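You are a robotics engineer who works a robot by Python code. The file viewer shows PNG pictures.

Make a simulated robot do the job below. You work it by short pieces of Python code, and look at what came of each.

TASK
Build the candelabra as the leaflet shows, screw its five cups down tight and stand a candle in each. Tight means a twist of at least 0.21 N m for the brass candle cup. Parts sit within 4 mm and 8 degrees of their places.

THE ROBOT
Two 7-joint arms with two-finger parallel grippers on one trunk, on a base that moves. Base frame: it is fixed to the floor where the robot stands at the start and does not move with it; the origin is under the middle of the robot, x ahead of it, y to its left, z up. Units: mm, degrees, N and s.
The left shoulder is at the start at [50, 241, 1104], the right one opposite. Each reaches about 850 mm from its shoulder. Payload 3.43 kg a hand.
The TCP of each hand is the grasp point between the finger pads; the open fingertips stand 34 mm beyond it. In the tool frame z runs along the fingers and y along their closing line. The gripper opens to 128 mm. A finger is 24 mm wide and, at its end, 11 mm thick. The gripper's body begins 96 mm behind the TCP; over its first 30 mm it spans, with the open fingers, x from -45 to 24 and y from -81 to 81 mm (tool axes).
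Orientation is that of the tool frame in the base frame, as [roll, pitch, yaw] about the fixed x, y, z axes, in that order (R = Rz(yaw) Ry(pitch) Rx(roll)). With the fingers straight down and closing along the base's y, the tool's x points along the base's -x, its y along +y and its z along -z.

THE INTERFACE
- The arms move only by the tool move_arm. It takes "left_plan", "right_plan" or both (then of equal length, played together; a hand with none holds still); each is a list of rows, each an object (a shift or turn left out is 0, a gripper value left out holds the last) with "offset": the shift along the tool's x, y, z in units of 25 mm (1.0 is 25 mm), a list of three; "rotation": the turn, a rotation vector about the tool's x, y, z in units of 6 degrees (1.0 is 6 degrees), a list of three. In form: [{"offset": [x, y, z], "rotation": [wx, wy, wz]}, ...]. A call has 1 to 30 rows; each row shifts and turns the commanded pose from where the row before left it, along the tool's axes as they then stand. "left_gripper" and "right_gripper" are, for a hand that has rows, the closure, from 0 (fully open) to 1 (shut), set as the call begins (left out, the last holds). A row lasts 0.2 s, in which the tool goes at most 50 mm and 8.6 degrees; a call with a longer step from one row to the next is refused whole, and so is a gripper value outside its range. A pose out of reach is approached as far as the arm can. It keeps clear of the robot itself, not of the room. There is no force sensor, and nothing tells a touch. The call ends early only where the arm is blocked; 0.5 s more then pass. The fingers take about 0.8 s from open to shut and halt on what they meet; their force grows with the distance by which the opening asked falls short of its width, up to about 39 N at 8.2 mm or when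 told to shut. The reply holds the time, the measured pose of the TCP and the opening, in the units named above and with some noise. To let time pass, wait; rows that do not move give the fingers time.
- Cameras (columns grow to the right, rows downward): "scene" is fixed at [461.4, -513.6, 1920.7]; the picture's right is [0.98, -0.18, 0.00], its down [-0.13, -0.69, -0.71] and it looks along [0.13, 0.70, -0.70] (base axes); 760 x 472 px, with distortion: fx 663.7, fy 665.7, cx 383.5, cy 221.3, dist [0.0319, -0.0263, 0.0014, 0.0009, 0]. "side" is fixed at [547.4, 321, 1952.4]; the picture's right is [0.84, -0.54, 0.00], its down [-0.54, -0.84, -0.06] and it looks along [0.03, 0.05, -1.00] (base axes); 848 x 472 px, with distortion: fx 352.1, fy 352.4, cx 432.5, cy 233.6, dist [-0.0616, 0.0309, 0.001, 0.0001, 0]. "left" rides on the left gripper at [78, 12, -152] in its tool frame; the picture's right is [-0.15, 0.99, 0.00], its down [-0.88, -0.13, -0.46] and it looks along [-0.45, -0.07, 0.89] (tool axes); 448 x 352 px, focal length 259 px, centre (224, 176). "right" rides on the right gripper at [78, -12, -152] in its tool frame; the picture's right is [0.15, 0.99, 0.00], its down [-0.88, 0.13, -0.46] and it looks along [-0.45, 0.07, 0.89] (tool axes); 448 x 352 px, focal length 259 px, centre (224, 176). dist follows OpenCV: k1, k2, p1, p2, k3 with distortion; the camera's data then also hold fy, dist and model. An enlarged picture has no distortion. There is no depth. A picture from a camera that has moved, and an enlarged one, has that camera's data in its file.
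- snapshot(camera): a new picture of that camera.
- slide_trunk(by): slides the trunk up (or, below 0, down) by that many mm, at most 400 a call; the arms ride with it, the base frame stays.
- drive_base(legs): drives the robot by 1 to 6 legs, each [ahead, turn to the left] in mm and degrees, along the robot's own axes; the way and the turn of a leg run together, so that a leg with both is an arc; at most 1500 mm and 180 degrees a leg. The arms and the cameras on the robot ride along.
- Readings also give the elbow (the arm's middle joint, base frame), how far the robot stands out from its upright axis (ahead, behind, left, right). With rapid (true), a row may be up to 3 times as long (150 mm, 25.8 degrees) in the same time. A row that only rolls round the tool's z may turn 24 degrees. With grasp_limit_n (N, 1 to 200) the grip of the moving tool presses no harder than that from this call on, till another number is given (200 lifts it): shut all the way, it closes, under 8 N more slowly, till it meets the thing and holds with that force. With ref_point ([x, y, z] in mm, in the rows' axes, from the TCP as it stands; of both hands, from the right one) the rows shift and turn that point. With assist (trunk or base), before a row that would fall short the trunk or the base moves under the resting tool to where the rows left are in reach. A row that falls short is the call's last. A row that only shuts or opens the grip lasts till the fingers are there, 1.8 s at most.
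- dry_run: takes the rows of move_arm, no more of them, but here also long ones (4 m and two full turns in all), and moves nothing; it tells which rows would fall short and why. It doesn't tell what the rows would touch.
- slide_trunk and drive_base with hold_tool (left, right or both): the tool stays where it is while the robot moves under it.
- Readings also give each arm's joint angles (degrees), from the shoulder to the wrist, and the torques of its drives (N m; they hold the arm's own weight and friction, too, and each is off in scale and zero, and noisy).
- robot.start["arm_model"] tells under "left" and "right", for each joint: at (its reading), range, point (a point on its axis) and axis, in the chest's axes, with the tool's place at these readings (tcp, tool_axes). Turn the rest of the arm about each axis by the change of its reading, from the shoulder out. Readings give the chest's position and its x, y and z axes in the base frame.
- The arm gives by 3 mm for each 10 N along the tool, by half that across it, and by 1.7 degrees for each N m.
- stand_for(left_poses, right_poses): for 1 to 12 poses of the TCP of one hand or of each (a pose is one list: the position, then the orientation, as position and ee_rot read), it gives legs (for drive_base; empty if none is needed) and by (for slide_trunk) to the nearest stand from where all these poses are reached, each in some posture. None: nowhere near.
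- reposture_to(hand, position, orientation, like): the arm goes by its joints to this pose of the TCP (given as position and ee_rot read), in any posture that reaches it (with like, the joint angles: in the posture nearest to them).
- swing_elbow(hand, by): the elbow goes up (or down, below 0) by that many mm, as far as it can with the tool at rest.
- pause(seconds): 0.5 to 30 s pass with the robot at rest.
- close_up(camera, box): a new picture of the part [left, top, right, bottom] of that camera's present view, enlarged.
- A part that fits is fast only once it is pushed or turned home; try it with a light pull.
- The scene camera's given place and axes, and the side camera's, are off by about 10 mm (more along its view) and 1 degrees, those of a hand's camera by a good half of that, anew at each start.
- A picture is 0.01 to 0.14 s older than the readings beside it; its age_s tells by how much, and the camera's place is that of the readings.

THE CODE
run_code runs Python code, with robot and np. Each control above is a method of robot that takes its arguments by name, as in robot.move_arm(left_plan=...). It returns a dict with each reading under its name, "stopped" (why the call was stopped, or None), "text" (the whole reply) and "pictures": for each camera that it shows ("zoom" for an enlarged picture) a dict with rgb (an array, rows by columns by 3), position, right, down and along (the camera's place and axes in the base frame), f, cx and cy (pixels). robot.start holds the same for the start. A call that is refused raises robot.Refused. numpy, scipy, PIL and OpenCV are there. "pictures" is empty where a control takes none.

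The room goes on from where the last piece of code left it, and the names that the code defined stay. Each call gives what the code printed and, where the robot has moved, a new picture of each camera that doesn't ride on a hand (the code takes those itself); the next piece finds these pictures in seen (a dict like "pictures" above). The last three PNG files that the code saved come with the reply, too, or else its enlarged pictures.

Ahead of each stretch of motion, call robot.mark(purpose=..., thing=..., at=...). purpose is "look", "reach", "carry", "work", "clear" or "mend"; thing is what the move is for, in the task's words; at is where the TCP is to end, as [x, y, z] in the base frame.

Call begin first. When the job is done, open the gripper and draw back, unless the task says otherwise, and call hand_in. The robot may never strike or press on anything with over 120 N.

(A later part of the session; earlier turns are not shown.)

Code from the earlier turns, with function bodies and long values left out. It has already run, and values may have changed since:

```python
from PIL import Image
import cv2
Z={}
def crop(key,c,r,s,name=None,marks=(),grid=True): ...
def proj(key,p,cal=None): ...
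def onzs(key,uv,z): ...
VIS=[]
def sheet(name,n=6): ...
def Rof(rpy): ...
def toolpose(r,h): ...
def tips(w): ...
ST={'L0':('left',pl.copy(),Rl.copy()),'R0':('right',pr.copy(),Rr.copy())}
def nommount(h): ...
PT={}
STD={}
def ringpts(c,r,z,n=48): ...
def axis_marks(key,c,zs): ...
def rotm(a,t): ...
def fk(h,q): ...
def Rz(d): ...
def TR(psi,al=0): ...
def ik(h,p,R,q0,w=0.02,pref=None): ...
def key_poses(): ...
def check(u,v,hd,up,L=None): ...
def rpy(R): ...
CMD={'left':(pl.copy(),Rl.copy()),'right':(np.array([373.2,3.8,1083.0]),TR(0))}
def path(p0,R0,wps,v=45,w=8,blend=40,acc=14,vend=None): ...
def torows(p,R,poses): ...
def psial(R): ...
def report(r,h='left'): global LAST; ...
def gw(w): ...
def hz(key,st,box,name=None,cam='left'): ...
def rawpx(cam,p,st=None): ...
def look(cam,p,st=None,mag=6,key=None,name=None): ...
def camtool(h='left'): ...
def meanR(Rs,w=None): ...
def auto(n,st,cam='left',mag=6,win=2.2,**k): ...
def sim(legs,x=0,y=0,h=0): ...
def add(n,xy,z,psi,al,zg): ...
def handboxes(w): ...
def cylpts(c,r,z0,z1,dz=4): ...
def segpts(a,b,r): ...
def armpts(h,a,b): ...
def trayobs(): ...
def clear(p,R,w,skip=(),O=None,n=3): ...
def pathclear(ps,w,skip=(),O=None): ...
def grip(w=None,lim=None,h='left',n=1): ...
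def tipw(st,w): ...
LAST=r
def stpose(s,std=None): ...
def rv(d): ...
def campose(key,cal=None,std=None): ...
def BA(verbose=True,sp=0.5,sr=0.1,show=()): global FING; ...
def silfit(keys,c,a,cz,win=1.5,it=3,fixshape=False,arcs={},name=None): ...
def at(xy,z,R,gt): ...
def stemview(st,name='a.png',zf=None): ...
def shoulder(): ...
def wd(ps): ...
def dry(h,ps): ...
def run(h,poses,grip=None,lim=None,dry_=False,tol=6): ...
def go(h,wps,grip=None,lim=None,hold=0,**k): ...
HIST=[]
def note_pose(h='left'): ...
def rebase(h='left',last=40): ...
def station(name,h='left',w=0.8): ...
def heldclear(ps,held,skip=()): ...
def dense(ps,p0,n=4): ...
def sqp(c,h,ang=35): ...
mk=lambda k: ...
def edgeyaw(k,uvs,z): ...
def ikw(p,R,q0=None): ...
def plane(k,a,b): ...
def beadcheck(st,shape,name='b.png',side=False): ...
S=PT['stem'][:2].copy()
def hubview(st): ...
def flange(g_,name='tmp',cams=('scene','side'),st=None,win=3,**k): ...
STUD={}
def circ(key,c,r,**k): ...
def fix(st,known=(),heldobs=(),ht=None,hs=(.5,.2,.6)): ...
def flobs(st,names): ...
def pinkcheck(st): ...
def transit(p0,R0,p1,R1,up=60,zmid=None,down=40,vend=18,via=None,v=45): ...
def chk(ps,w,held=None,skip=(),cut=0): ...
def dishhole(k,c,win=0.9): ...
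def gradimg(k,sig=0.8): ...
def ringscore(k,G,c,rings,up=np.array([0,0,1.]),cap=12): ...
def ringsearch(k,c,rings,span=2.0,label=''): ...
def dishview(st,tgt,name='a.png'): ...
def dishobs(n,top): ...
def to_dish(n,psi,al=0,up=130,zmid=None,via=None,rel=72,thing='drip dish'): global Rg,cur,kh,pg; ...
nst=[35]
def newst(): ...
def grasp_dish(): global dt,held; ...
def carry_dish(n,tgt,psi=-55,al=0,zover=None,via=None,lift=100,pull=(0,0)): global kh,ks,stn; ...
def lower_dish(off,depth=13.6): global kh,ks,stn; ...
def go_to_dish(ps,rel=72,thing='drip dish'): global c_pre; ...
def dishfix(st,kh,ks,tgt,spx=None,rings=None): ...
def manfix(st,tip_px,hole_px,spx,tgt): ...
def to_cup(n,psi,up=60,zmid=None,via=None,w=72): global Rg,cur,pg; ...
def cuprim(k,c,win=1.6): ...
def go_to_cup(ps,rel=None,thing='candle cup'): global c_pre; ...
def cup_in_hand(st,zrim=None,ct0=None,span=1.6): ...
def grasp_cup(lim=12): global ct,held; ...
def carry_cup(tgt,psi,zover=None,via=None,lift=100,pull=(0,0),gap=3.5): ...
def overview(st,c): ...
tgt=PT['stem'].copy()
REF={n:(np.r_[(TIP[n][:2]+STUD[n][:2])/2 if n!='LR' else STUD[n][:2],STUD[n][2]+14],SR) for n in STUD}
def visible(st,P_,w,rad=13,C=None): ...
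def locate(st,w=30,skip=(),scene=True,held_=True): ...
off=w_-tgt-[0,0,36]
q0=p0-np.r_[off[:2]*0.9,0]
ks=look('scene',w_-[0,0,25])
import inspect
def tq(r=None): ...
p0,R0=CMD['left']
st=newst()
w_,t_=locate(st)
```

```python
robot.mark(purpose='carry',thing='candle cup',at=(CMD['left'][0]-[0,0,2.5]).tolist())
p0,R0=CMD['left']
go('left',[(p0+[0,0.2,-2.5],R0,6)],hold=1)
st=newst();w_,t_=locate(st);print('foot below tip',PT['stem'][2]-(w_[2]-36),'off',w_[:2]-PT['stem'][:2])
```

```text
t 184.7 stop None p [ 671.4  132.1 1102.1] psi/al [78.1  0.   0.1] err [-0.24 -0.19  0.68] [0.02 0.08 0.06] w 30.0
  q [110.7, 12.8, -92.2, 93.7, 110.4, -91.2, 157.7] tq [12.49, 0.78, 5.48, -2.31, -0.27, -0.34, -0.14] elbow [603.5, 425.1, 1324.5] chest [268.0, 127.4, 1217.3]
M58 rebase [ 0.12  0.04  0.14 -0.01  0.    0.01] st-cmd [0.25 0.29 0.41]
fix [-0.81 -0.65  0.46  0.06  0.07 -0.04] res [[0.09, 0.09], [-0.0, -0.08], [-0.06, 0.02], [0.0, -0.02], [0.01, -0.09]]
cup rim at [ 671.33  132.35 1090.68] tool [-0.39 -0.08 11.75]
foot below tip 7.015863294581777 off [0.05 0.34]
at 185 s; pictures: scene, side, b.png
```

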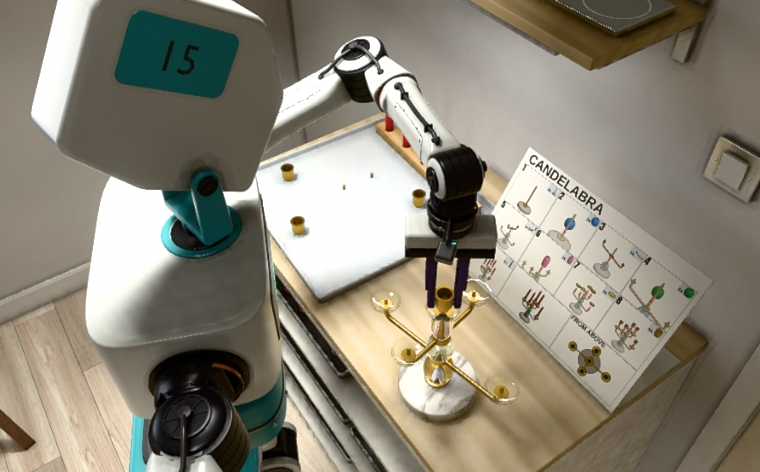

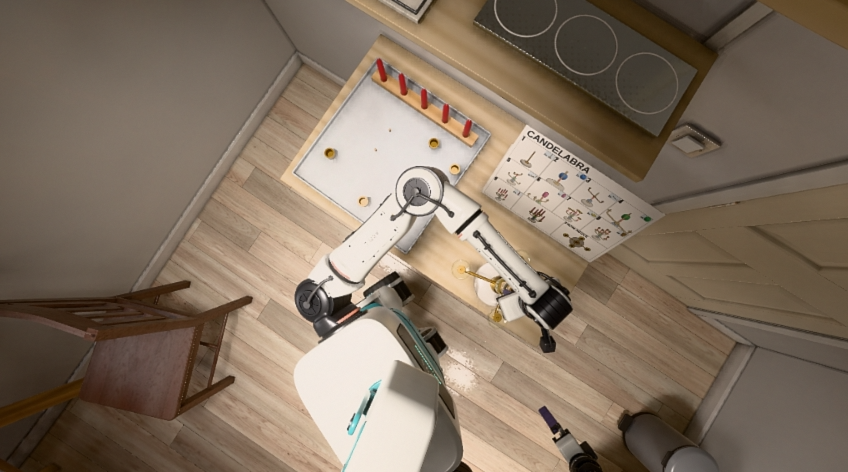

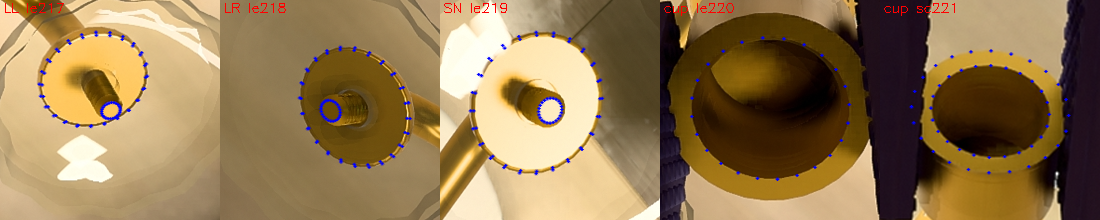

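```python
def roll_rows(deg,step=24,ramp=True):
    s=np.sign(deg);d=abs(deg)
    n=int(np.ceil(d/step-1e-9))
    if ramp and d>30:
        n=int(np.ceil(d/step+1-1e-9));wt=np.ones(n);wt[0]=wt[-1]=.5
    else: wt=np.ones(n)
    return list(s*d*wt/wt.sum())
def roll(deg,step=24,grip=None,lim=None,pre=None,hold=0,quiet=False):
    """pure rolls round the tool's z (positive = clockwise from above). pre: (shift in base, degrees) as a first row"""
    p,R=CMD['left'];rows=[]
    if pre is not None:
        dp,a=pre;rows.append({'offset':[float(x) for x in R.T@np.array(dp,float)/25],'rotation':[0,0,a/6]});p=p+np.array(dp,float);R=R@Rz(a);deg-=a
    for a in roll_rows(deg,step): rows.append({'offset':[0,0,0],'rotation':[0,0,float(a/6)]});R=R@Rz(a)
    rows+=[{}]*hold
    kw={'left_plan':rows};t=robot.dry_run(**kw)['text']
    if not t.startswith('every row'): raise RuntimeError(t)
    if grip is not None: kw['left_gripper']=float(grip)
    if lim is not None: kw['grasp_limit_n']=lim
    r=robot.move_arm(**kw);CMD['left']=(p,R);report(r)
    if r['stopped']: print(r['text']);raise RuntimeError('stopped')
    return r
def cupz(n='stem',**k):
    st=newst();w_,t_=locate(st,**k);tip=PT['stem'] if n=='stem' else STUD[n]+[0,0,14]
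    print('foot below tip %.2f'%(tip[2]-(w_[2]-36)),'off',w_[:2]-tip[:2],'push %.2f'%(w_[2]+t_[2]-CMD['left'][0][2]-0.45));return st,w_,t_
print(Rz(10))
robot.mark(purpose='work',thing='candle cup',at=(CMD['left'][0]-[0,0,.8]).tolist())
roll(140,pre=([0,0,-0.8],8))
st,w_,t_=cupz()
```

```text
[[ 0.98 -0.17  0.  ]
 [ 0.17  0.98  0.  ]
 [ 0.    0.    1.  ]]
t 186.7 stop None p [ 672.5  131.7 1103.2] psi/al [-62.1   0.1  -0.1] err [ 0.74 -0.64  2.43] [-0.13  0.02 -0.15] w 29.9
  q [101.5, 12.5, -81.2, 93.9, 102.3, -100.1, 20.1] tq [12.23, -0.39, 5.56, -0.93, -0.1, -0.15, -0.15] elbow [611.8, 421.7, 1277.6] chest [268.7, 126.3, 1215.4]
M59 rebase [ 0.03 -0.02  0.13 -0.01 -0.   -0.  ] st-cmd [ 0.14 -0.07  1.  ]
fix [-0.69  0.2  -0.29 -0.07  0.16  0.51] res [[-0.26, -0.27], [0.08, 0.2], [0.03, -0.0], [-0.17, 0.14]]
cup rim at [ 671.29  132.16 1090.27] tool [-0.24 -0.04 11.34]
foot below tip 7.43 off [0.   0.15] push 0.26
at 187 s; pictures: scene, side, b.png
```

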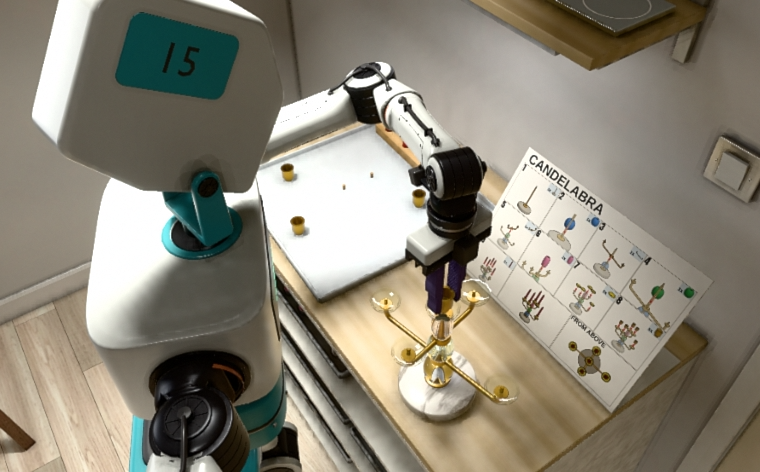

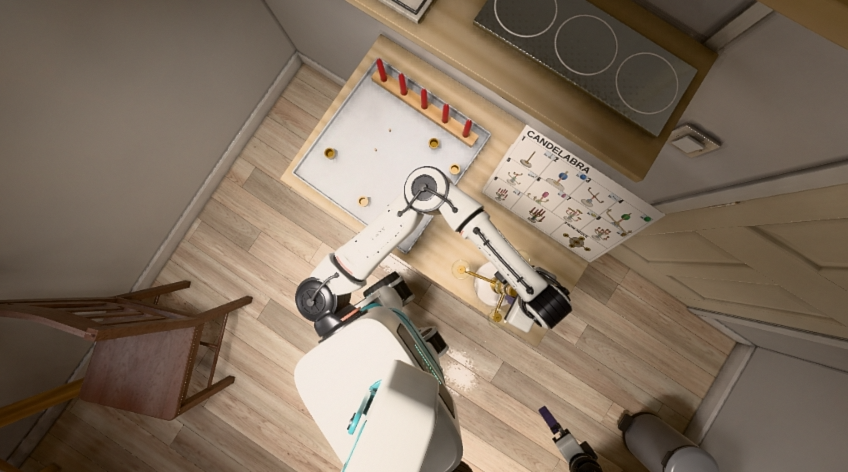

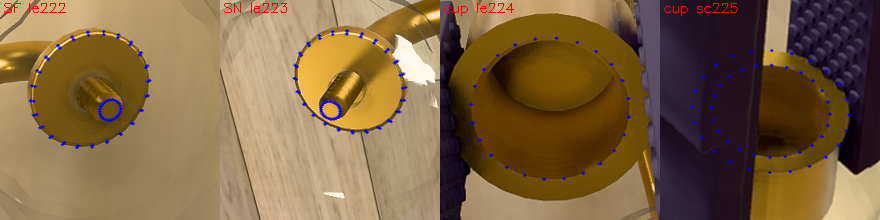

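```python
for n in STUD:
    k=look('scene',STUD[n]+[0,0,7]);P_,rings=REF[n];q=ringsearch(k,P_,rings,span=4,label=n);print(n,q-P_)
sheet('b.png',4)
```

```text
LL [ 0.1 -0.3  0. ]
LR [0.2  0.15 0.  ]
SF [ 0.05 -0.35  0.  ]
SN [0.35 0.2  0.  ]
at 187 s; pictures: b.png
```

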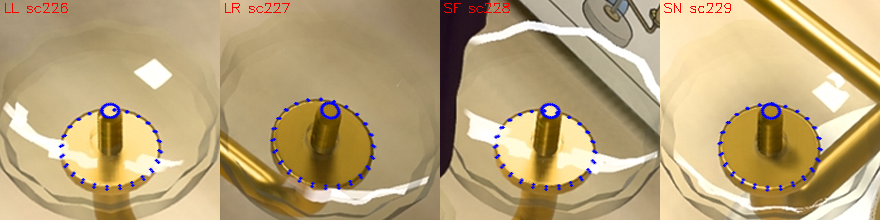

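```python
# no rebase while in contact
del HIST[-4:]
CMD['left']=(CMD['left'][0]-[0,0,0.27],CMD['left'][1])
for e in HIST: e[0]=e[0]-[0,0,0.27]
def newst_c():
    nst[0]+=1;s='M%d'%nst[0];(p,R),(p2,R2)=toolpose(LAST,'left'),camtool('left')
    ST[s]=('left',(p+p2)/2,meanR([R,R2],[1,1]));STD[s]=np.zeros(6);print(s,'st-cmd',ST[s][1]-CMD['left'][0]);return s
TIP={n:STUD[n]+[0,0,14] for n in STUD};TIP['stem']=PT['stem'].copy()
def cup_scene(n,z0,span=3):
    c=np.r_[TIP[n][:2],z0];k=look('scene',c);G=gradimg(k);rings=[(12.42,0),(16.5,0)]
    right=np.array([.98,-.18,0]);zs=np.arange(-span,span+1e-6,.05);xs=np.arange(-.8,.81,.1)
    sc=np.array([[ringscore(k,G,c+[0,0,z]+x*right,rings) for x in xs] for z in zs]);i,j=np.unravel_index(sc.argmax(),sc.shape);c=c+[0,0,zs[i]]+xs[j]*right
    m=[x for r,dz in rings for x in proj(k,ringpts(c,r,c[2],24))];p=proj(k,c);rr=int(np.abs(np.array(m)-p).max()*1.6)+4
    im=cv2.resize(crop(k,p.round(),(rr,rr),165/rr,marks=m,grid=False),(330,330));Image.fromarray(im).save('a.png')
    print('scene: rim z %.2f foot below tip %.2f side %.2f'%(c[2],TIP[n][2]-c[2]+36,xs[j]));return c[2]
robot.mark(purpose='work',thing='candle cup',at=(CMD['left'][0]-[0,0,.5]).tolist())
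roll(182,pre=([0,0,-0.5],8))
st=newst_c();w_,t_=locate(st,scene=False);print('foot below tip',TIP['stem'][2]-w_[2]+36)
cup_scene('stem',1089.8)
```

```text
t 189.0 stop None p [ 671.   131.2 1101.2] psi/al [115.9  -0.   -0.3] err [-0.79 -1.11  1.07] [ 0.15 -0.29 -0.15] w 29.7
  q [97.2, 11.7, -77.2, 94.4, 98.0, -103.6, -160.9] tq [11.76, -0.75, 5.42, -0.59, 0.06, -0.06, -0.17] elbow [617.1, 420.1, 1263.1] chest [268.7, 126.7, 1220.9]
M60 st-cmd [-0.01  0.24  1.23]
fix [-0.69 -0.62 -0.51  0.03 -0.04  0.48] res [[0.1, 0.22], [-0.06, -0.25], [0.01, -0.03]]
cup rim at [ 671.03  132.55 1089.35] tool [-0.59 -0.15 11.5 ]
foot below tip 8.34537619924481
scene: rim z 1090.20 foot below tip 7.50 side -0.00
at 189 s; pictures: scene, side, b.png, a.png
```

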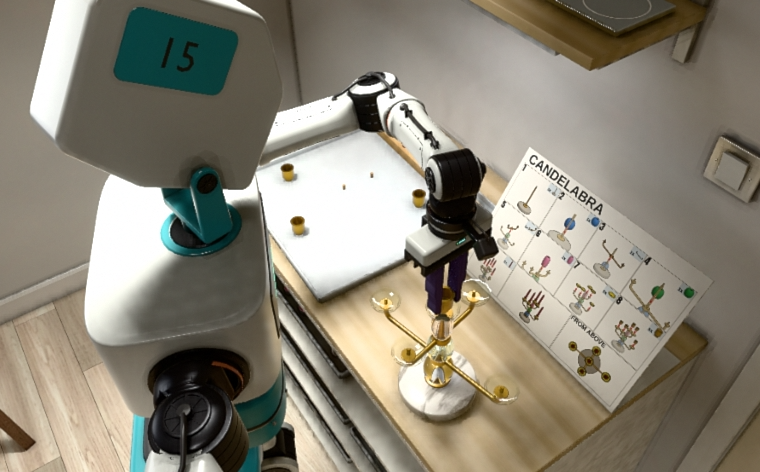

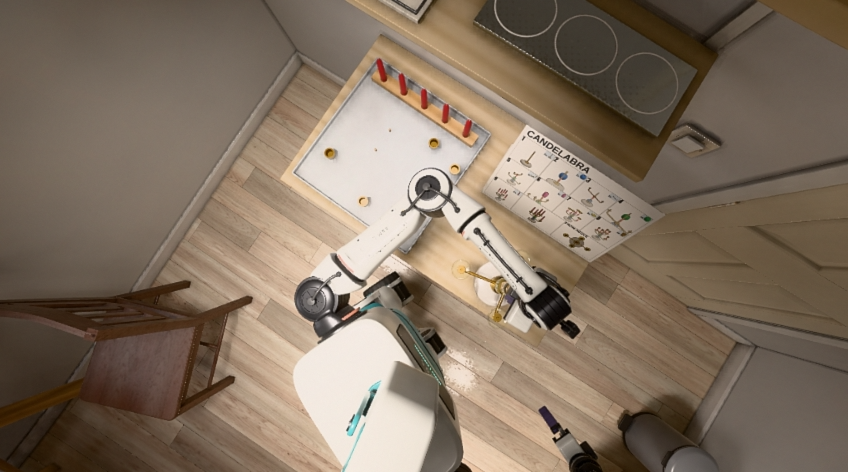

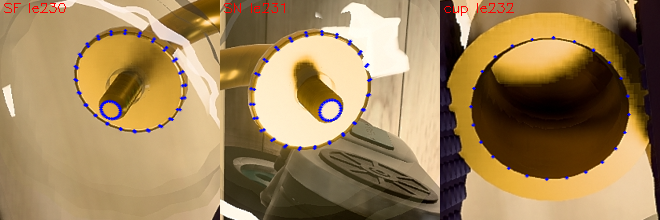

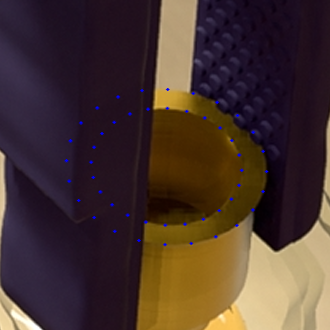

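```python
def cup_scene(n,z0,span=3,k=None,show=True):
    c=np.r_[TIP[n][:2],z0];k=k or look('scene',c);G=gradimg(k);rings=[(12.42,0),(16.5,0)]
    right=np.array([.98,-.18,0]);zs=np.arange(-span,span+1e-6,.05);xs=np.arange(-.8,.81,.1)
    sc=np.array([[ringscore(k,G,c+[0,0,z]+x*right,rings) for x in xs] for z in zs]);i,j=np.unravel_index(sc.argmax(),sc.shape);c=c+[0,0,zs[i]]+xs[j]*right
    m=[x for r,dz in rings for x in proj(k,ringpts(c,r,c[2],24))];p=proj(k,c);rr=int(np.abs(np.array(m)-p).max()*1.6)+4
    im=cv2.resize(crop(k,p.round(),(rr,rr),165/rr,marks=m,grid=False),(330,330));SV.append(im)
    if show: Image.fromarray(np.hstack(SV[-5:])).save('a.png');SV.clear()
    print(k,'scene: rim z %.2f foot below tip %.2f side %.2f'%(c[2],TIP[n][2]-c[2]+36,xs[j]));return c[2]
SV=[]
for k in ['sc215','sc221','sc225']: cup_scene('stem',1091,k=k,show=False)
cup_scene('stem',1090)
```

```text
sc215 scene: rim z 1091.70 foot below tip 6.00 side 0.30
sc221 scene: rim z 1090.95 foot below tip 6.75 side -0.00
sc225 scene: rim z 1090.70 foot below tip 7.00 side 0.10
sc234 scene: rim z 1090.25 foot below tip 7.45 side -0.00
at 189 s; pictures: a.png
```

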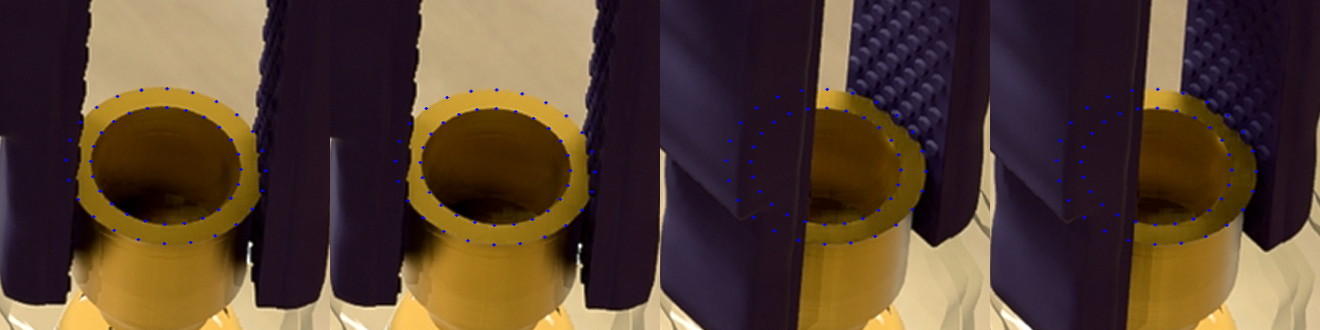

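```python
def roll(deg,step=24,grip=None,lim=None,pre=None,hold=0,wait=False):
    """pure rolls round the tool's z (positive = clockwise from above). pre: (shift in base, degrees) as a first row"""
    p,R=CMD['left'];rows=[{}] if wait else []
    if pre is not None:
        dp,a=pre;rows.append({'offset':[float(x) for x in R.T@np.array(dp,float)/25],'rotation':[0,0,a/6]});p=p+np.array(dp,float);R=R@Rz(a);deg-=a
    d=abs(deg)
    if d>1e-6:
        if pre is not None and d>30:
            n=int(np.ceil(d/step+.5));wt=np.ones(n);wt[-1]=.5;al=list(deg*wt/wt.sum())
        else: al=roll_rows(deg,step)
        for a in al: rows.append({'offset':[0,0,0],'rotation':[0,0,float(a/6)]});R=R@Rz(a)
    rows+=[{}]*hold
    kw={'left_plan':rows};t=robot.dry_run(**kw)['text']
    if not t.startswith('every row'): raise RuntimeError(t)
    if grip is not None: kw['left_gripper']=float(grip)
    if lim is not None: kw['grasp_limit_n']=lim
    t0=LAST['t'];r=robot.move_arm(**kw);CMD['left']=(p,R);report(r);print('  rows',len(rows),'took %.1f'%(r['t']-t0))
    if r['stopped']: print(r['text']);raise RuntimeError('stopped')
    return r
robot.mark(purpose='work',thing='candle cup',at=(CMD['left'][0]+[0,0,1.5]).tolist())
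grip(44)
roll(-324,pre=([0,0,1.5],-8))
cup_scene('stem',1090)
st=newst();w_,t_=locate(st,w=44,scene=False);print('foot below tip',TIP['stem'][2]-w_[2]+36)
```

```text
t 189.7 stop None p [ 671.2  132.1 1099.5] psi/al [116.    0.2   0. ] err [-0.59 -0.21 -0.63] [ 0.2   0.07 -0.05] w 43.6
  q [97.0, 11.6, -77.3, 94.2, 98.1, -103.7, -160.9] tq [13.42, 0.25, 6.23, -0.65, 0.02, -0.06, -0.11] elbow [617.3, 417.8, 1261.8] chest [268.8, 126.6, 1220.8]
t 193.1 stop None p [ 670.4  133.6 1100.9] psi/al [80.5  0.2  0.1] err [-1.39  1.29 -0.73] [0.23 0.04 0.45] w 43.6
  q [122.1, 11.1, -105.7, 94.2, 121.2, -80.4, 155.2] tq [12.88, 1.77, 5.72, -3.12, -0.01, -0.14, -0.16] elbow [577.0, 416.3, 1377.7] chest [268.3, 126.0, 1218.6]
  rows 15 took 3.4
sc235 scene: rim z 1090.10 foot below tip 7.60 side 0.10
M61 rebase [-0.04  0.07  0.02  0.02 -0.    0.01] st-cmd [-0.26  1.32 -0.45]
fix [-0.67 -1.18  0.52  0.04  0.05 -0.26] res [[-0.04, 0.13], [0.06, -0.11], [-0.01, -0.05], [0.05, 0.0]]
cup rim at [ 671.48  132.49 1089.91] tool [-0.05 -0.68 11.81]
foot below tip 7.789836088238417
at 193 s; pictures: scene, side, a.png, b.png
```

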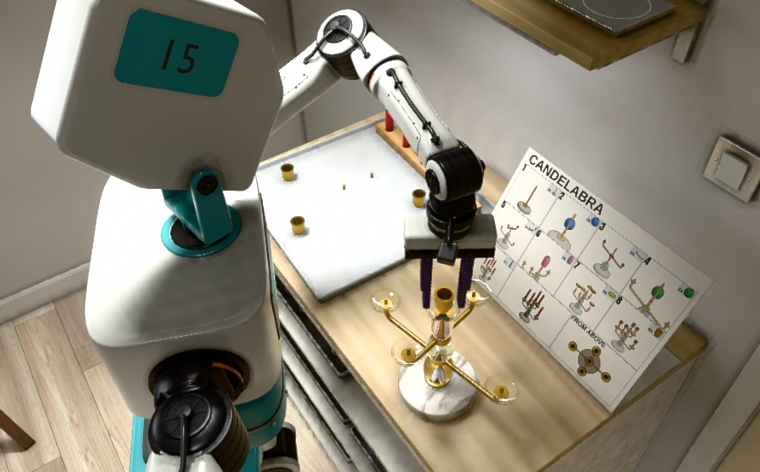

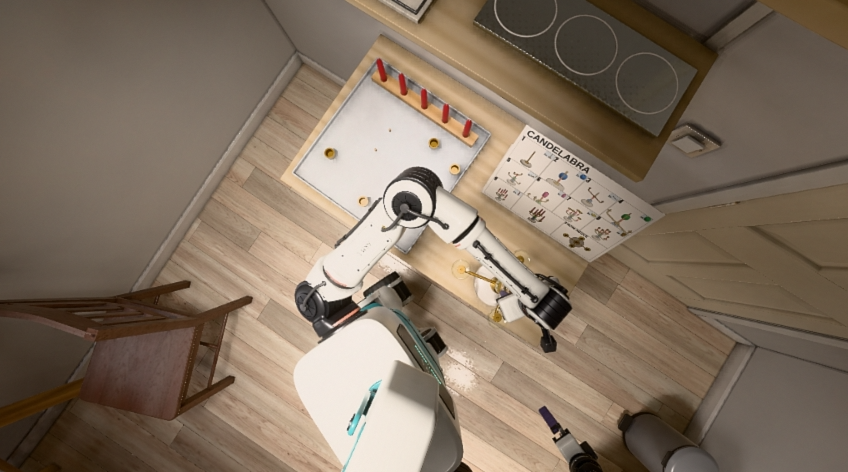

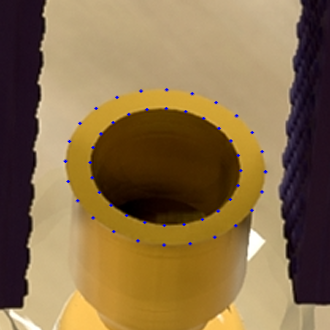

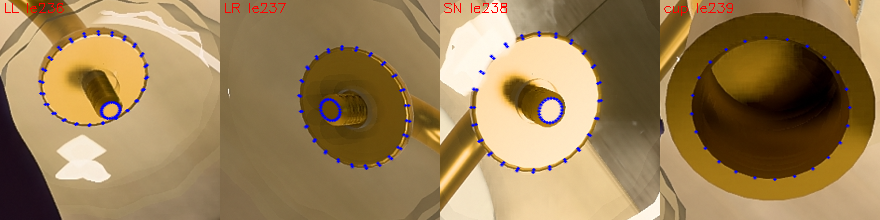

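```python
robot.mark(purpose='work',thing='candle cup',at=(CMD['left'][0]+[0,0,-1.0]).tolist())
roll(324,grip=1.0,lim=8,wait=True,pre=([0,0,-1.0],8))
cup_scene('stem',1089.2)
def arms(names=None):
    out={}
    for n in names or STUD:
        P_,rings=REF[n];k=look('scene',P_);q=ringsearch(k,P_,rings,span=4,label=n);out[n]=(q-P_)[:2].round(1).tolist()
    VIS.clear();print('moved',out)
arms()
```

```text
t 198.2 stop None p [ 671.2  133.1 1100.3] psi/al [116.   -0.1  -0.1] err [-0.55  0.72 -0.35] [-0.05 -0.15 -0.06] w 30.1
  q [98.2, 12.0, -77.7, 94.2, 99.2, -103.1, -161.1] tq [13.52, -0.5, 6.26, -1.01, 0.0, -0.12, -0.15] elbow [618.4, 423.3, 1266.6] chest [269.0, 126.5, 1217.6]
  rows 16 took 5.1
sc240 scene: rim z 1089.30 foot below tip 8.40 side -0.00
moved {'LL': [0.2, -0.3], 'LR': [0.2, 0.2], 'SF': [0.2, -0.2], 'SN': [0.2, 0.2]}
at 198 s; pictures: scene, side, a.png
```

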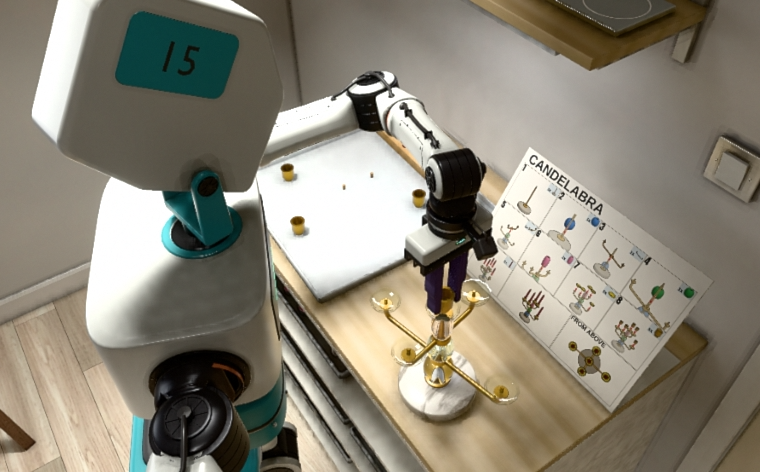

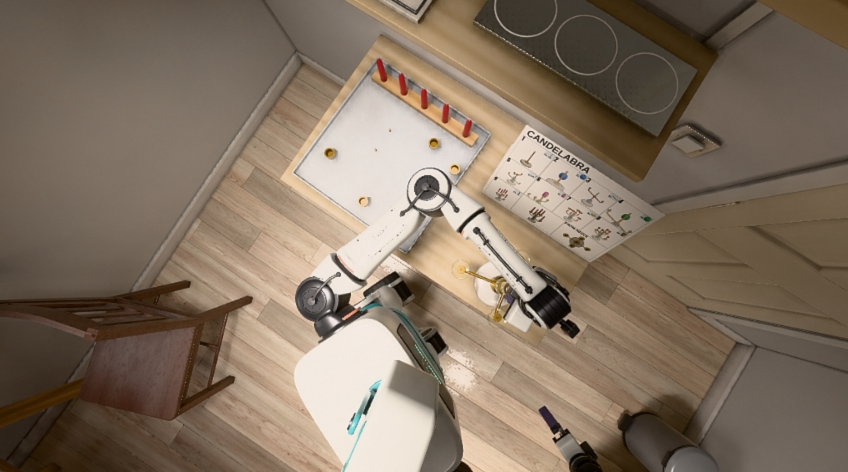

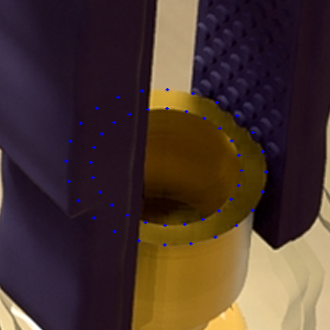

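```python
def rewind(deg=324,dz=0.3,w=44):
    roll(-deg,grip=gw(w),wait=True,pre=([0,0,dz],-8))
def stroke(deg=324,lim=8,dz=-0.9):
    roll(deg,grip=1.0,lim=lim,wait=True,pre=([0,0,dz],8))
robot.mark(purpose='work',thing='candle cup',at=(CMD['left'][0]+[0,0,-0.6]).tolist())
rewind();z=cup_scene('stem',1089.2,show=False)
stroke();cup_scene('stem',z-.9);arms()
```

```text
t 202.0 stop None p [ 672.7  132.5 1101.6] psi/al [80.5  0.1  0.1] err [0.95 0.12 0.65] [0.12 0.06 0.44] w 44.2
  q [121.8, 11.2, -105.4, 93.9, 121.1, -80.7, 155.0] tq [12.82, 0.75, 5.28, -2.96, 0.08, 0.06, -0.07] elbow [578.2, 413.9, 1375.6] chest [268.9, 125.1, 1217.7]
  rows 16 took 3.8
sc245 scene: rim z 1089.25 foot below tip 8.45 side 0.10
t 207.4 stop None p [ 672.3  133.1 1099.6] psi/al [116.    0.1   0.1] err [ 0.55  0.72 -0.45] [ 0.05  0.12 -0.06] w 30.6
  q [98.0, 11.8, -77.7, 94.1, 99.0, -103.2, -161.0] tq [13.31, -0.58, 6.08, -0.82, -0.18, -0.19, -0.15] elbow [614.1, 417.0, 1266.3] chest [268.8, 125.1, 1217.8]
  rows 16 took 5.4
sc246 scene: rim z 1088.40 foot below tip 9.30 side -0.00
moved {'LL': [0.2, -0.3], 'LR': [0.2, 0.2], 'SF': [0.2, -0.2], 'SN': [0.2, 0.2]}
at 207 s; pictures: scene, side, a.png
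```

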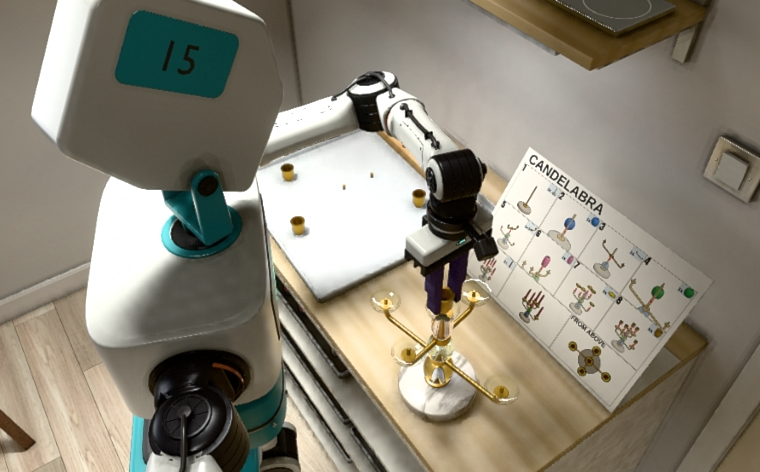

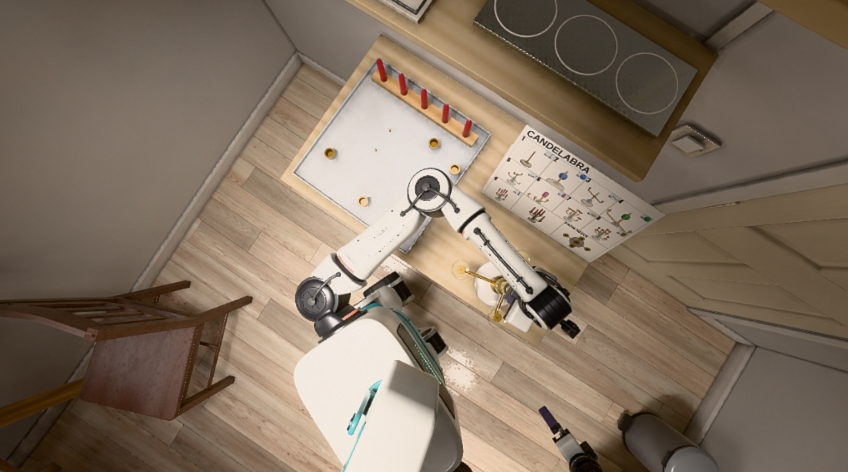

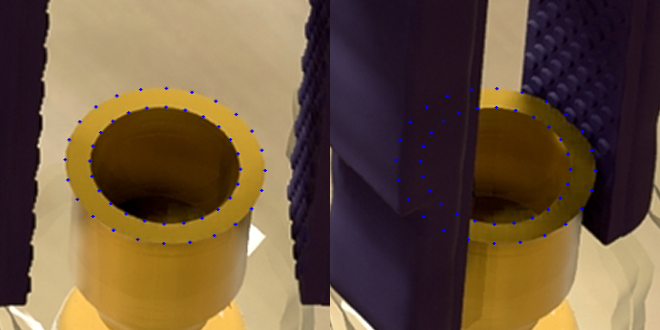

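```python
robot.mark(purpose='work',thing='candle cup',at=(CMD['left'][0]+[0,0,-0.6]).tolist())
rewind();z=cup_scene('stem',1088.4,show=False)
stroke(125);cup_scene('stem',z-.4);arms()
```

```text
t 211.5 stop None p [ 673.6  133.4 1100.7] psi/al [80.2 -0.  -0. ] err [1.85 1.02 0.35] [-0.   -0.02  0.14] w 44.6
  q [128.1, 9.0, -113.0, 93.9, 127.9, -74.9, 150.9] tq [11.94, 1.52, 4.93, -3.32, 0.0, 0.06, -0.17] elbow [559.7, 404.5, 1401.0] chest [268.3, 126.7, 1218.8]
  rows 16 took 4.1
sc251 scene: rim z 1088.40 foot below tip 9.30 side 0.10
t 215.0 stop None p [ 671.3  132.2 1099.7] psi/al [-45.2   0.    0. ] err [-0.45 -0.18  0.25] [-0.   -0.02 -0.26] w 29.7
  q [113.8, 12.7, -96.0, 94.2, 113.1, -87.9, 33.4] tq [13.15, 1.2, 6.02, -2.18, -0.17, -0.12, -0.12] elbow [593.6, 423.2, 1339.4] chest [268.3, 126.2, 1216.8]
  rows 8 took 3.5
sc252 scene: rim z 1088.15 foot below tip 9.55 side 0.10
moved {'LL': [0.2, -0.3], 'LR': [0.2, 0.2], 'SF': [0.2, -0.2], 'SN': [0.2, 0.2]}
at 215 s; pictures: scene, side, a.png
```

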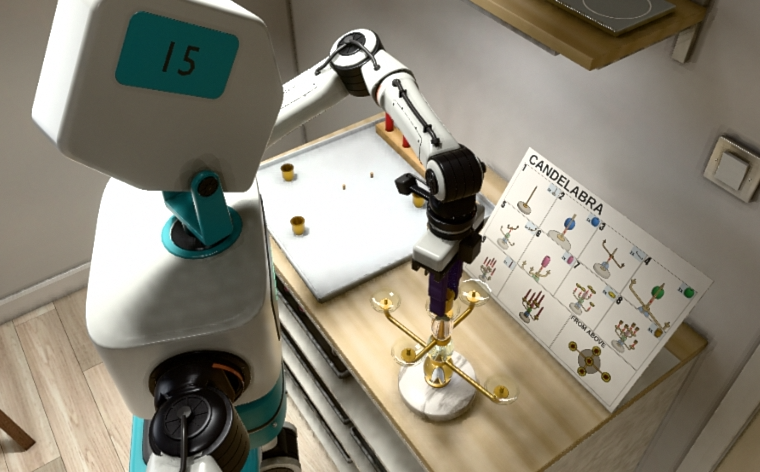

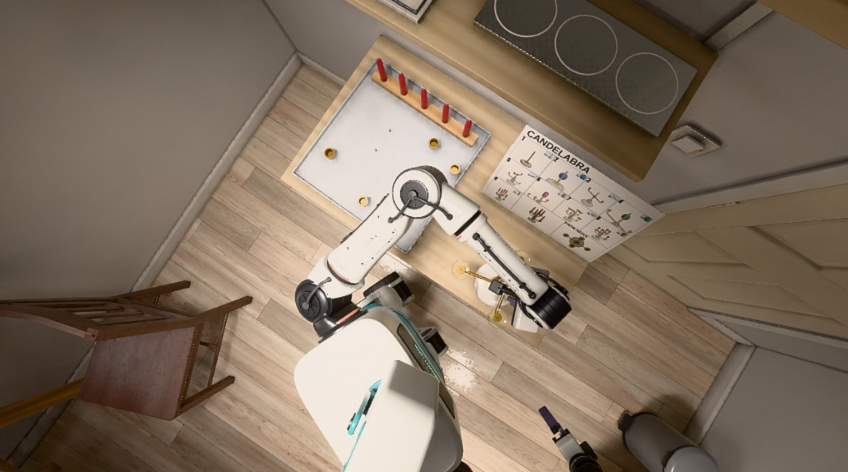

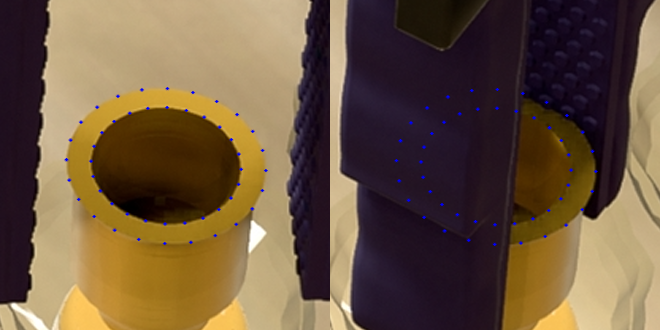

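```python
roll(199);cup_scene('stem',1087.5);arms()
```

```text
t 217.3 stop None p [ 671.5  131.9 1099.3] psi/al [116.   -0.2  -0.1] err [-0.25 -0.48 -0.15] [-0.14 -0.2  -0.06] w 29.7
  q [100.2, 12.4, -80.3, 94.3, 100.9, -100.8, -161.4] tq [13.13, 0.65, 6.14, -0.73, -0.15, -0.07, -0.15] elbow [616.1, 421.3, 1274.9] chest [268.3, 126.2, 1216.9]
  rows 10 took 2.3
sc257 scene: rim z 1087.55 foot below tip 10.15 side 0.10
moved {'LL': [0.2, -0.3], 'LR': [0.2, 0.2], 'SF': [0.2, -0.2], 'SN': [0.2, 0.2]}
at 217 s; pictures: scene, side, a.png
```

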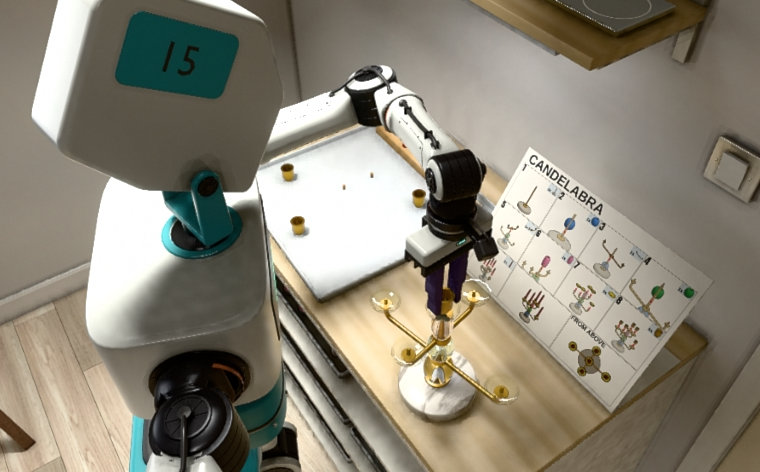

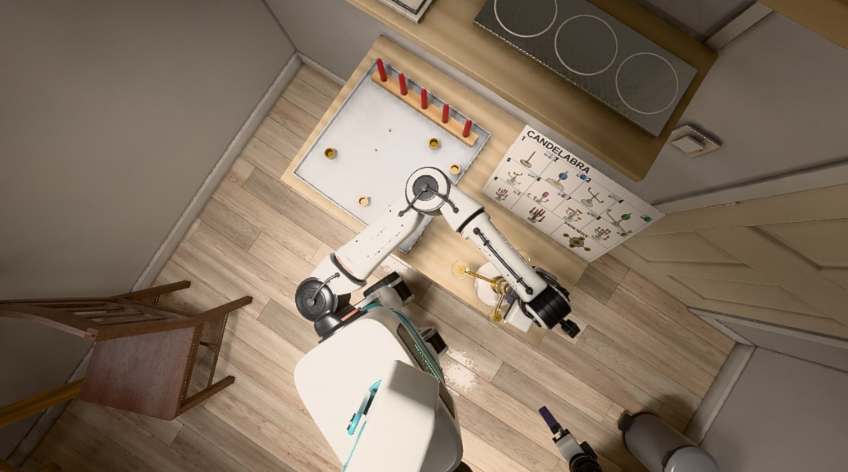

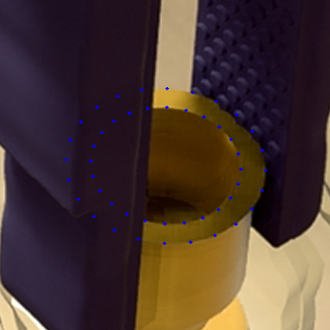

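```python
r=robot.snapshot(camera='side');print([k for k in r if k!='pictures']);print(r['text'][:600])
print([robot.snapshot(camera='side').get('left_joint torques') for i in range(4)])
```

```text
['stopped', 'text', 'taken']
taken
[None, None, None, None]
at 217 s; pictures: none, as the robot has not moved
```

```python
robot.mark(purpose='work',thing='candle cup',at=(CMD['left'][0]+[0,0,-1.2]).tolist())
rewind();z=cup_scene('stem',1087.5,show=False)
stroke(110,lim=12,dz=-1.6);tot=110
while tq()[6]>-0.25 and tq()[6]<0.0 and tot<300:
    roll(24);tot+=24;print('tot',tot)
cup_scene('stem',z-.4);arms()
```

```text
t 221.4 stop None p [ 671.7  132.1 1100. ] psi/al [80.6  0.   0.2] err [-0.05 -0.28  0.25] [0.03 0.18 0.54] w 43.7
  q [127.1, 9.4, -111.9, 94.0, 126.9, -75.7, 151.9] tq [12.78, 1.45, 4.94, -3.45, 0.0, -0.09, -0.07] elbow [563.8, 406.2, 1397.5] chest [269.6, 125.9, 1218.6]
  rows 16 took 4.1
sc262 scene: rim z 1087.50 foot below tip 10.20 side 0.10
t 224.7 stop None p [ 671.3  132.1 1099.5] psi/al [-29.8  -0.   -0. ] err [-0.45 -0.28  1.35] [-0.   -0.02  0.14] w 29.8
  q [114.9, 12.7, -97.4, 94.3, 114.0, -86.7, 48.4] tq [11.83, 0.71, 5.3, -0.77, 0.44, -0.21, -0.27] elbow [590.1, 423.6, 1342.8] chest [269.7, 126.1, 1217.4]
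  rows 7 took 3.3
sc263 scene: rim z 1087.25 foot below tip 10.45 side -0.00
moved {'LL': [0.2, -0.3], 'LR': [0.2, 0.2], 'SF': [0.2, -0.2], 'SN': [0.2, 0.3]}
at 225 s; pictures: scene, side, a.png
```

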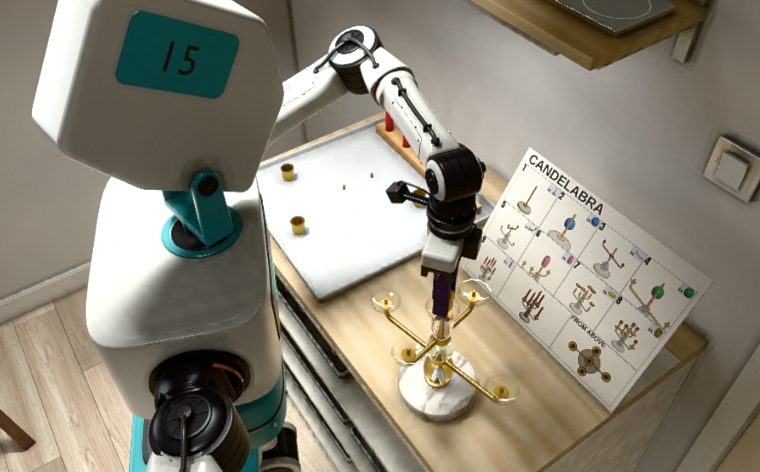

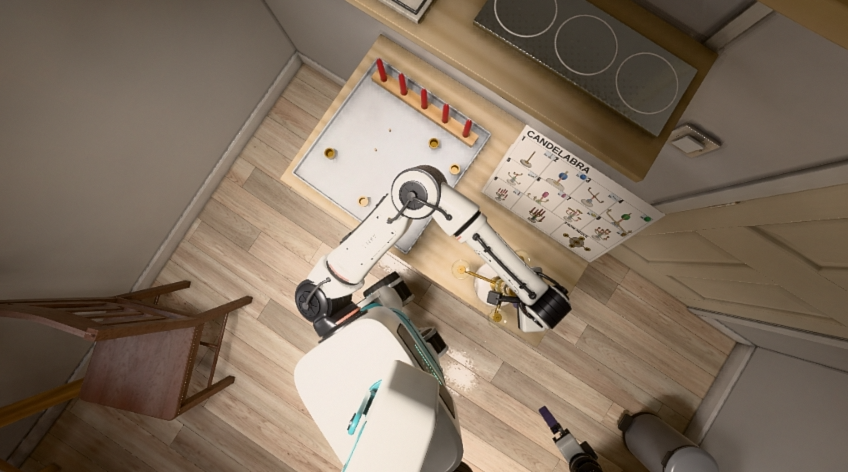

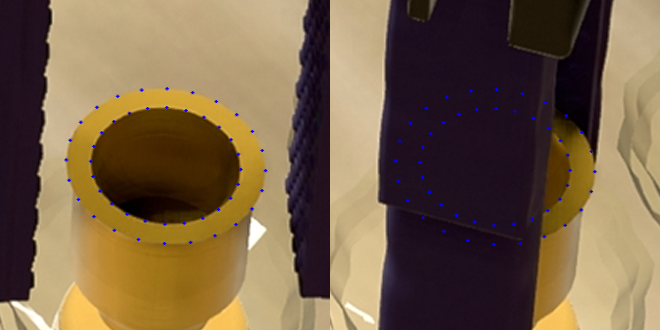

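```python
roll(15);tot+=15;arms()
```

```text
t 225.3 stop None p [ 671.   132.5 1099.4] psi/al [-44.6   0.1  -0. ] err [-0.75  0.12  1.25] [-0.07 -0.09  0.34] w 30.4
  q [113.0, 12.9, -95.2, 94.4, 112.3, -88.4, 34.3] tq [11.48, 0.42, 5.44, -0.9, 0.46, -0.14, -0.21] elbow [589.3, 424.9, 1336.7] chest [269.6, 126.2, 1217.4]
  rows 1 took 0.6
moved {'LL': [0.2, -0.3], 'LR': [0.2, 0.2], 'SF': [0.2, -0.3], 'SN': [0.2, 0.4]}
at 225 s; pictures: scene, side, 691_zoom.png, 692_zoom.png, 693_zoom.png
```

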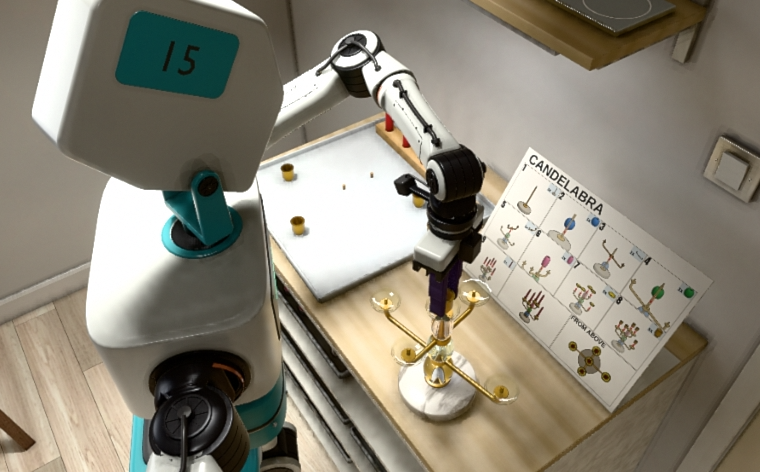

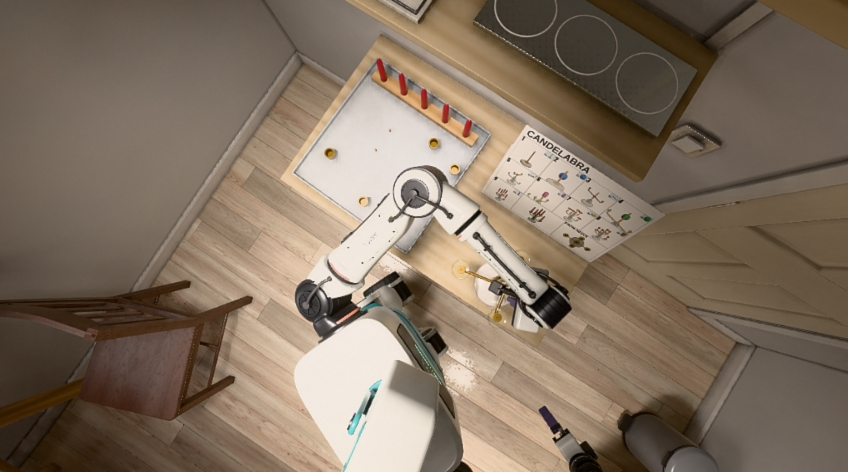

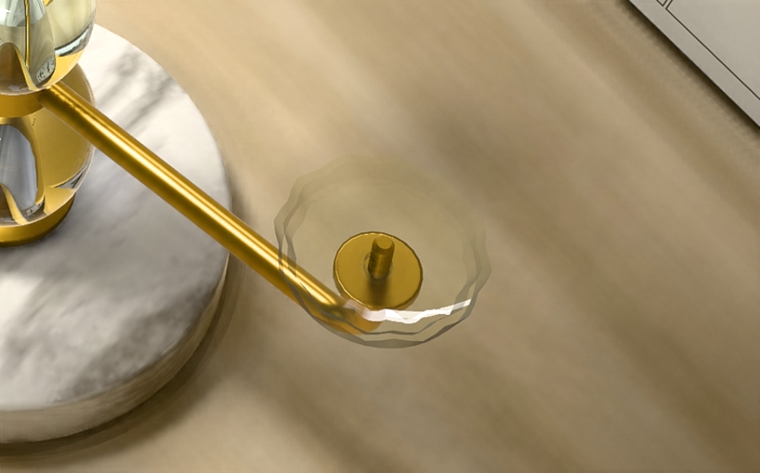

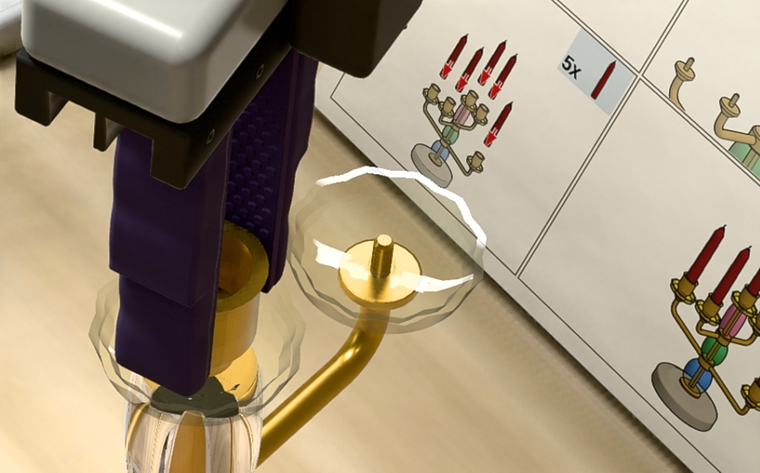

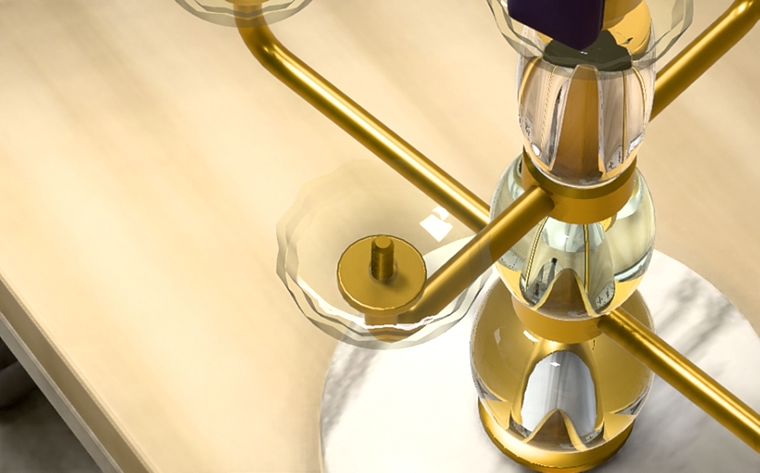

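```python
BASEP=np.r_[S,845.]
def base_polar():
    k=look('scene',BASEP,mag=4);g=cv2.cvtColor(Z[k]['rgb'],cv2.COLOR_RGB2GRAY).astype(np.float32)
    th=np.radians(np.arange(0,360,.25));rr=np.arange(38,62,1.)
    P_=np.stack([S[0]+rr[:,None]*np.cos(th),S[1]+rr[:,None]*np.sin(th),np.full((len(rr),len(th)),BASEP[2])],-1).reshape(-1,3)
    uv=np.array(proj(k,P_)).reshape(len(rr),len(th),2).astype(np.float32)
    return k,cv2.remap(g,uv[...,0],uv[...,1],cv2.INTER_LINEAR)
kb0,BP0=base_polar()
def base_turn():
    k,B=base_polar();sl=slice(int(185*4),int(300*4));hp=lambda a:a-cv2.GaussianBlur(a,(0,0),sigmaX=25,sigmaY=6)
    A=hp(BP0)[:,sl];B=hp(B);sc=[np.corrcoef(A.ravel(),np.roll(B,-s,1)[:,sl].ravel())[0,1] for s in range(-120,121)]
    i=int(np.argmax(sc));print('base turned %.2f deg (corr %.2f)'%((i-120)/4,sc[i]));return (i-120)/4
roll(20);tot+=20;arms();base_turn()
Image.fromarray(np.vstack([cv2.resize(Z[kb0]['rgb'],(760,472)),cv2.cvtColor(cv2.resize(BP0,(760,100)).clip(0,255).astype(np.uint8),cv2.COLOR_GRAY2RGB)])).save('a.png')
```

```text
t 225.9 stop None p [ 671.6  133.2 1097.7] psi/al [-64.9   0.1   0.3] err [-0.15  0.82 -0.45] [ 0.04 -0.33  0.04] w 30.4
  q [111.4, 13.1, -93.4, 94.7, 110.7, -89.8, 14.7] tq [12.26, 0.47, 6.35, -0.83, 0.49, -0.14, -0.19] elbow [597.2, 423.2, 1327.7] chest [269.8, 126.1, 1217.6]
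  rows 1 took 0.6
moved {'LL': [0.2, -0.3], 'LR': [0.0, 0.1], 'SF': [0.2, -0.3], 'SN': [0.2, 0.4]}
base turned 0.00 deg (corr 0.99)
at 226 s; pictures: scene, side, a.png
```

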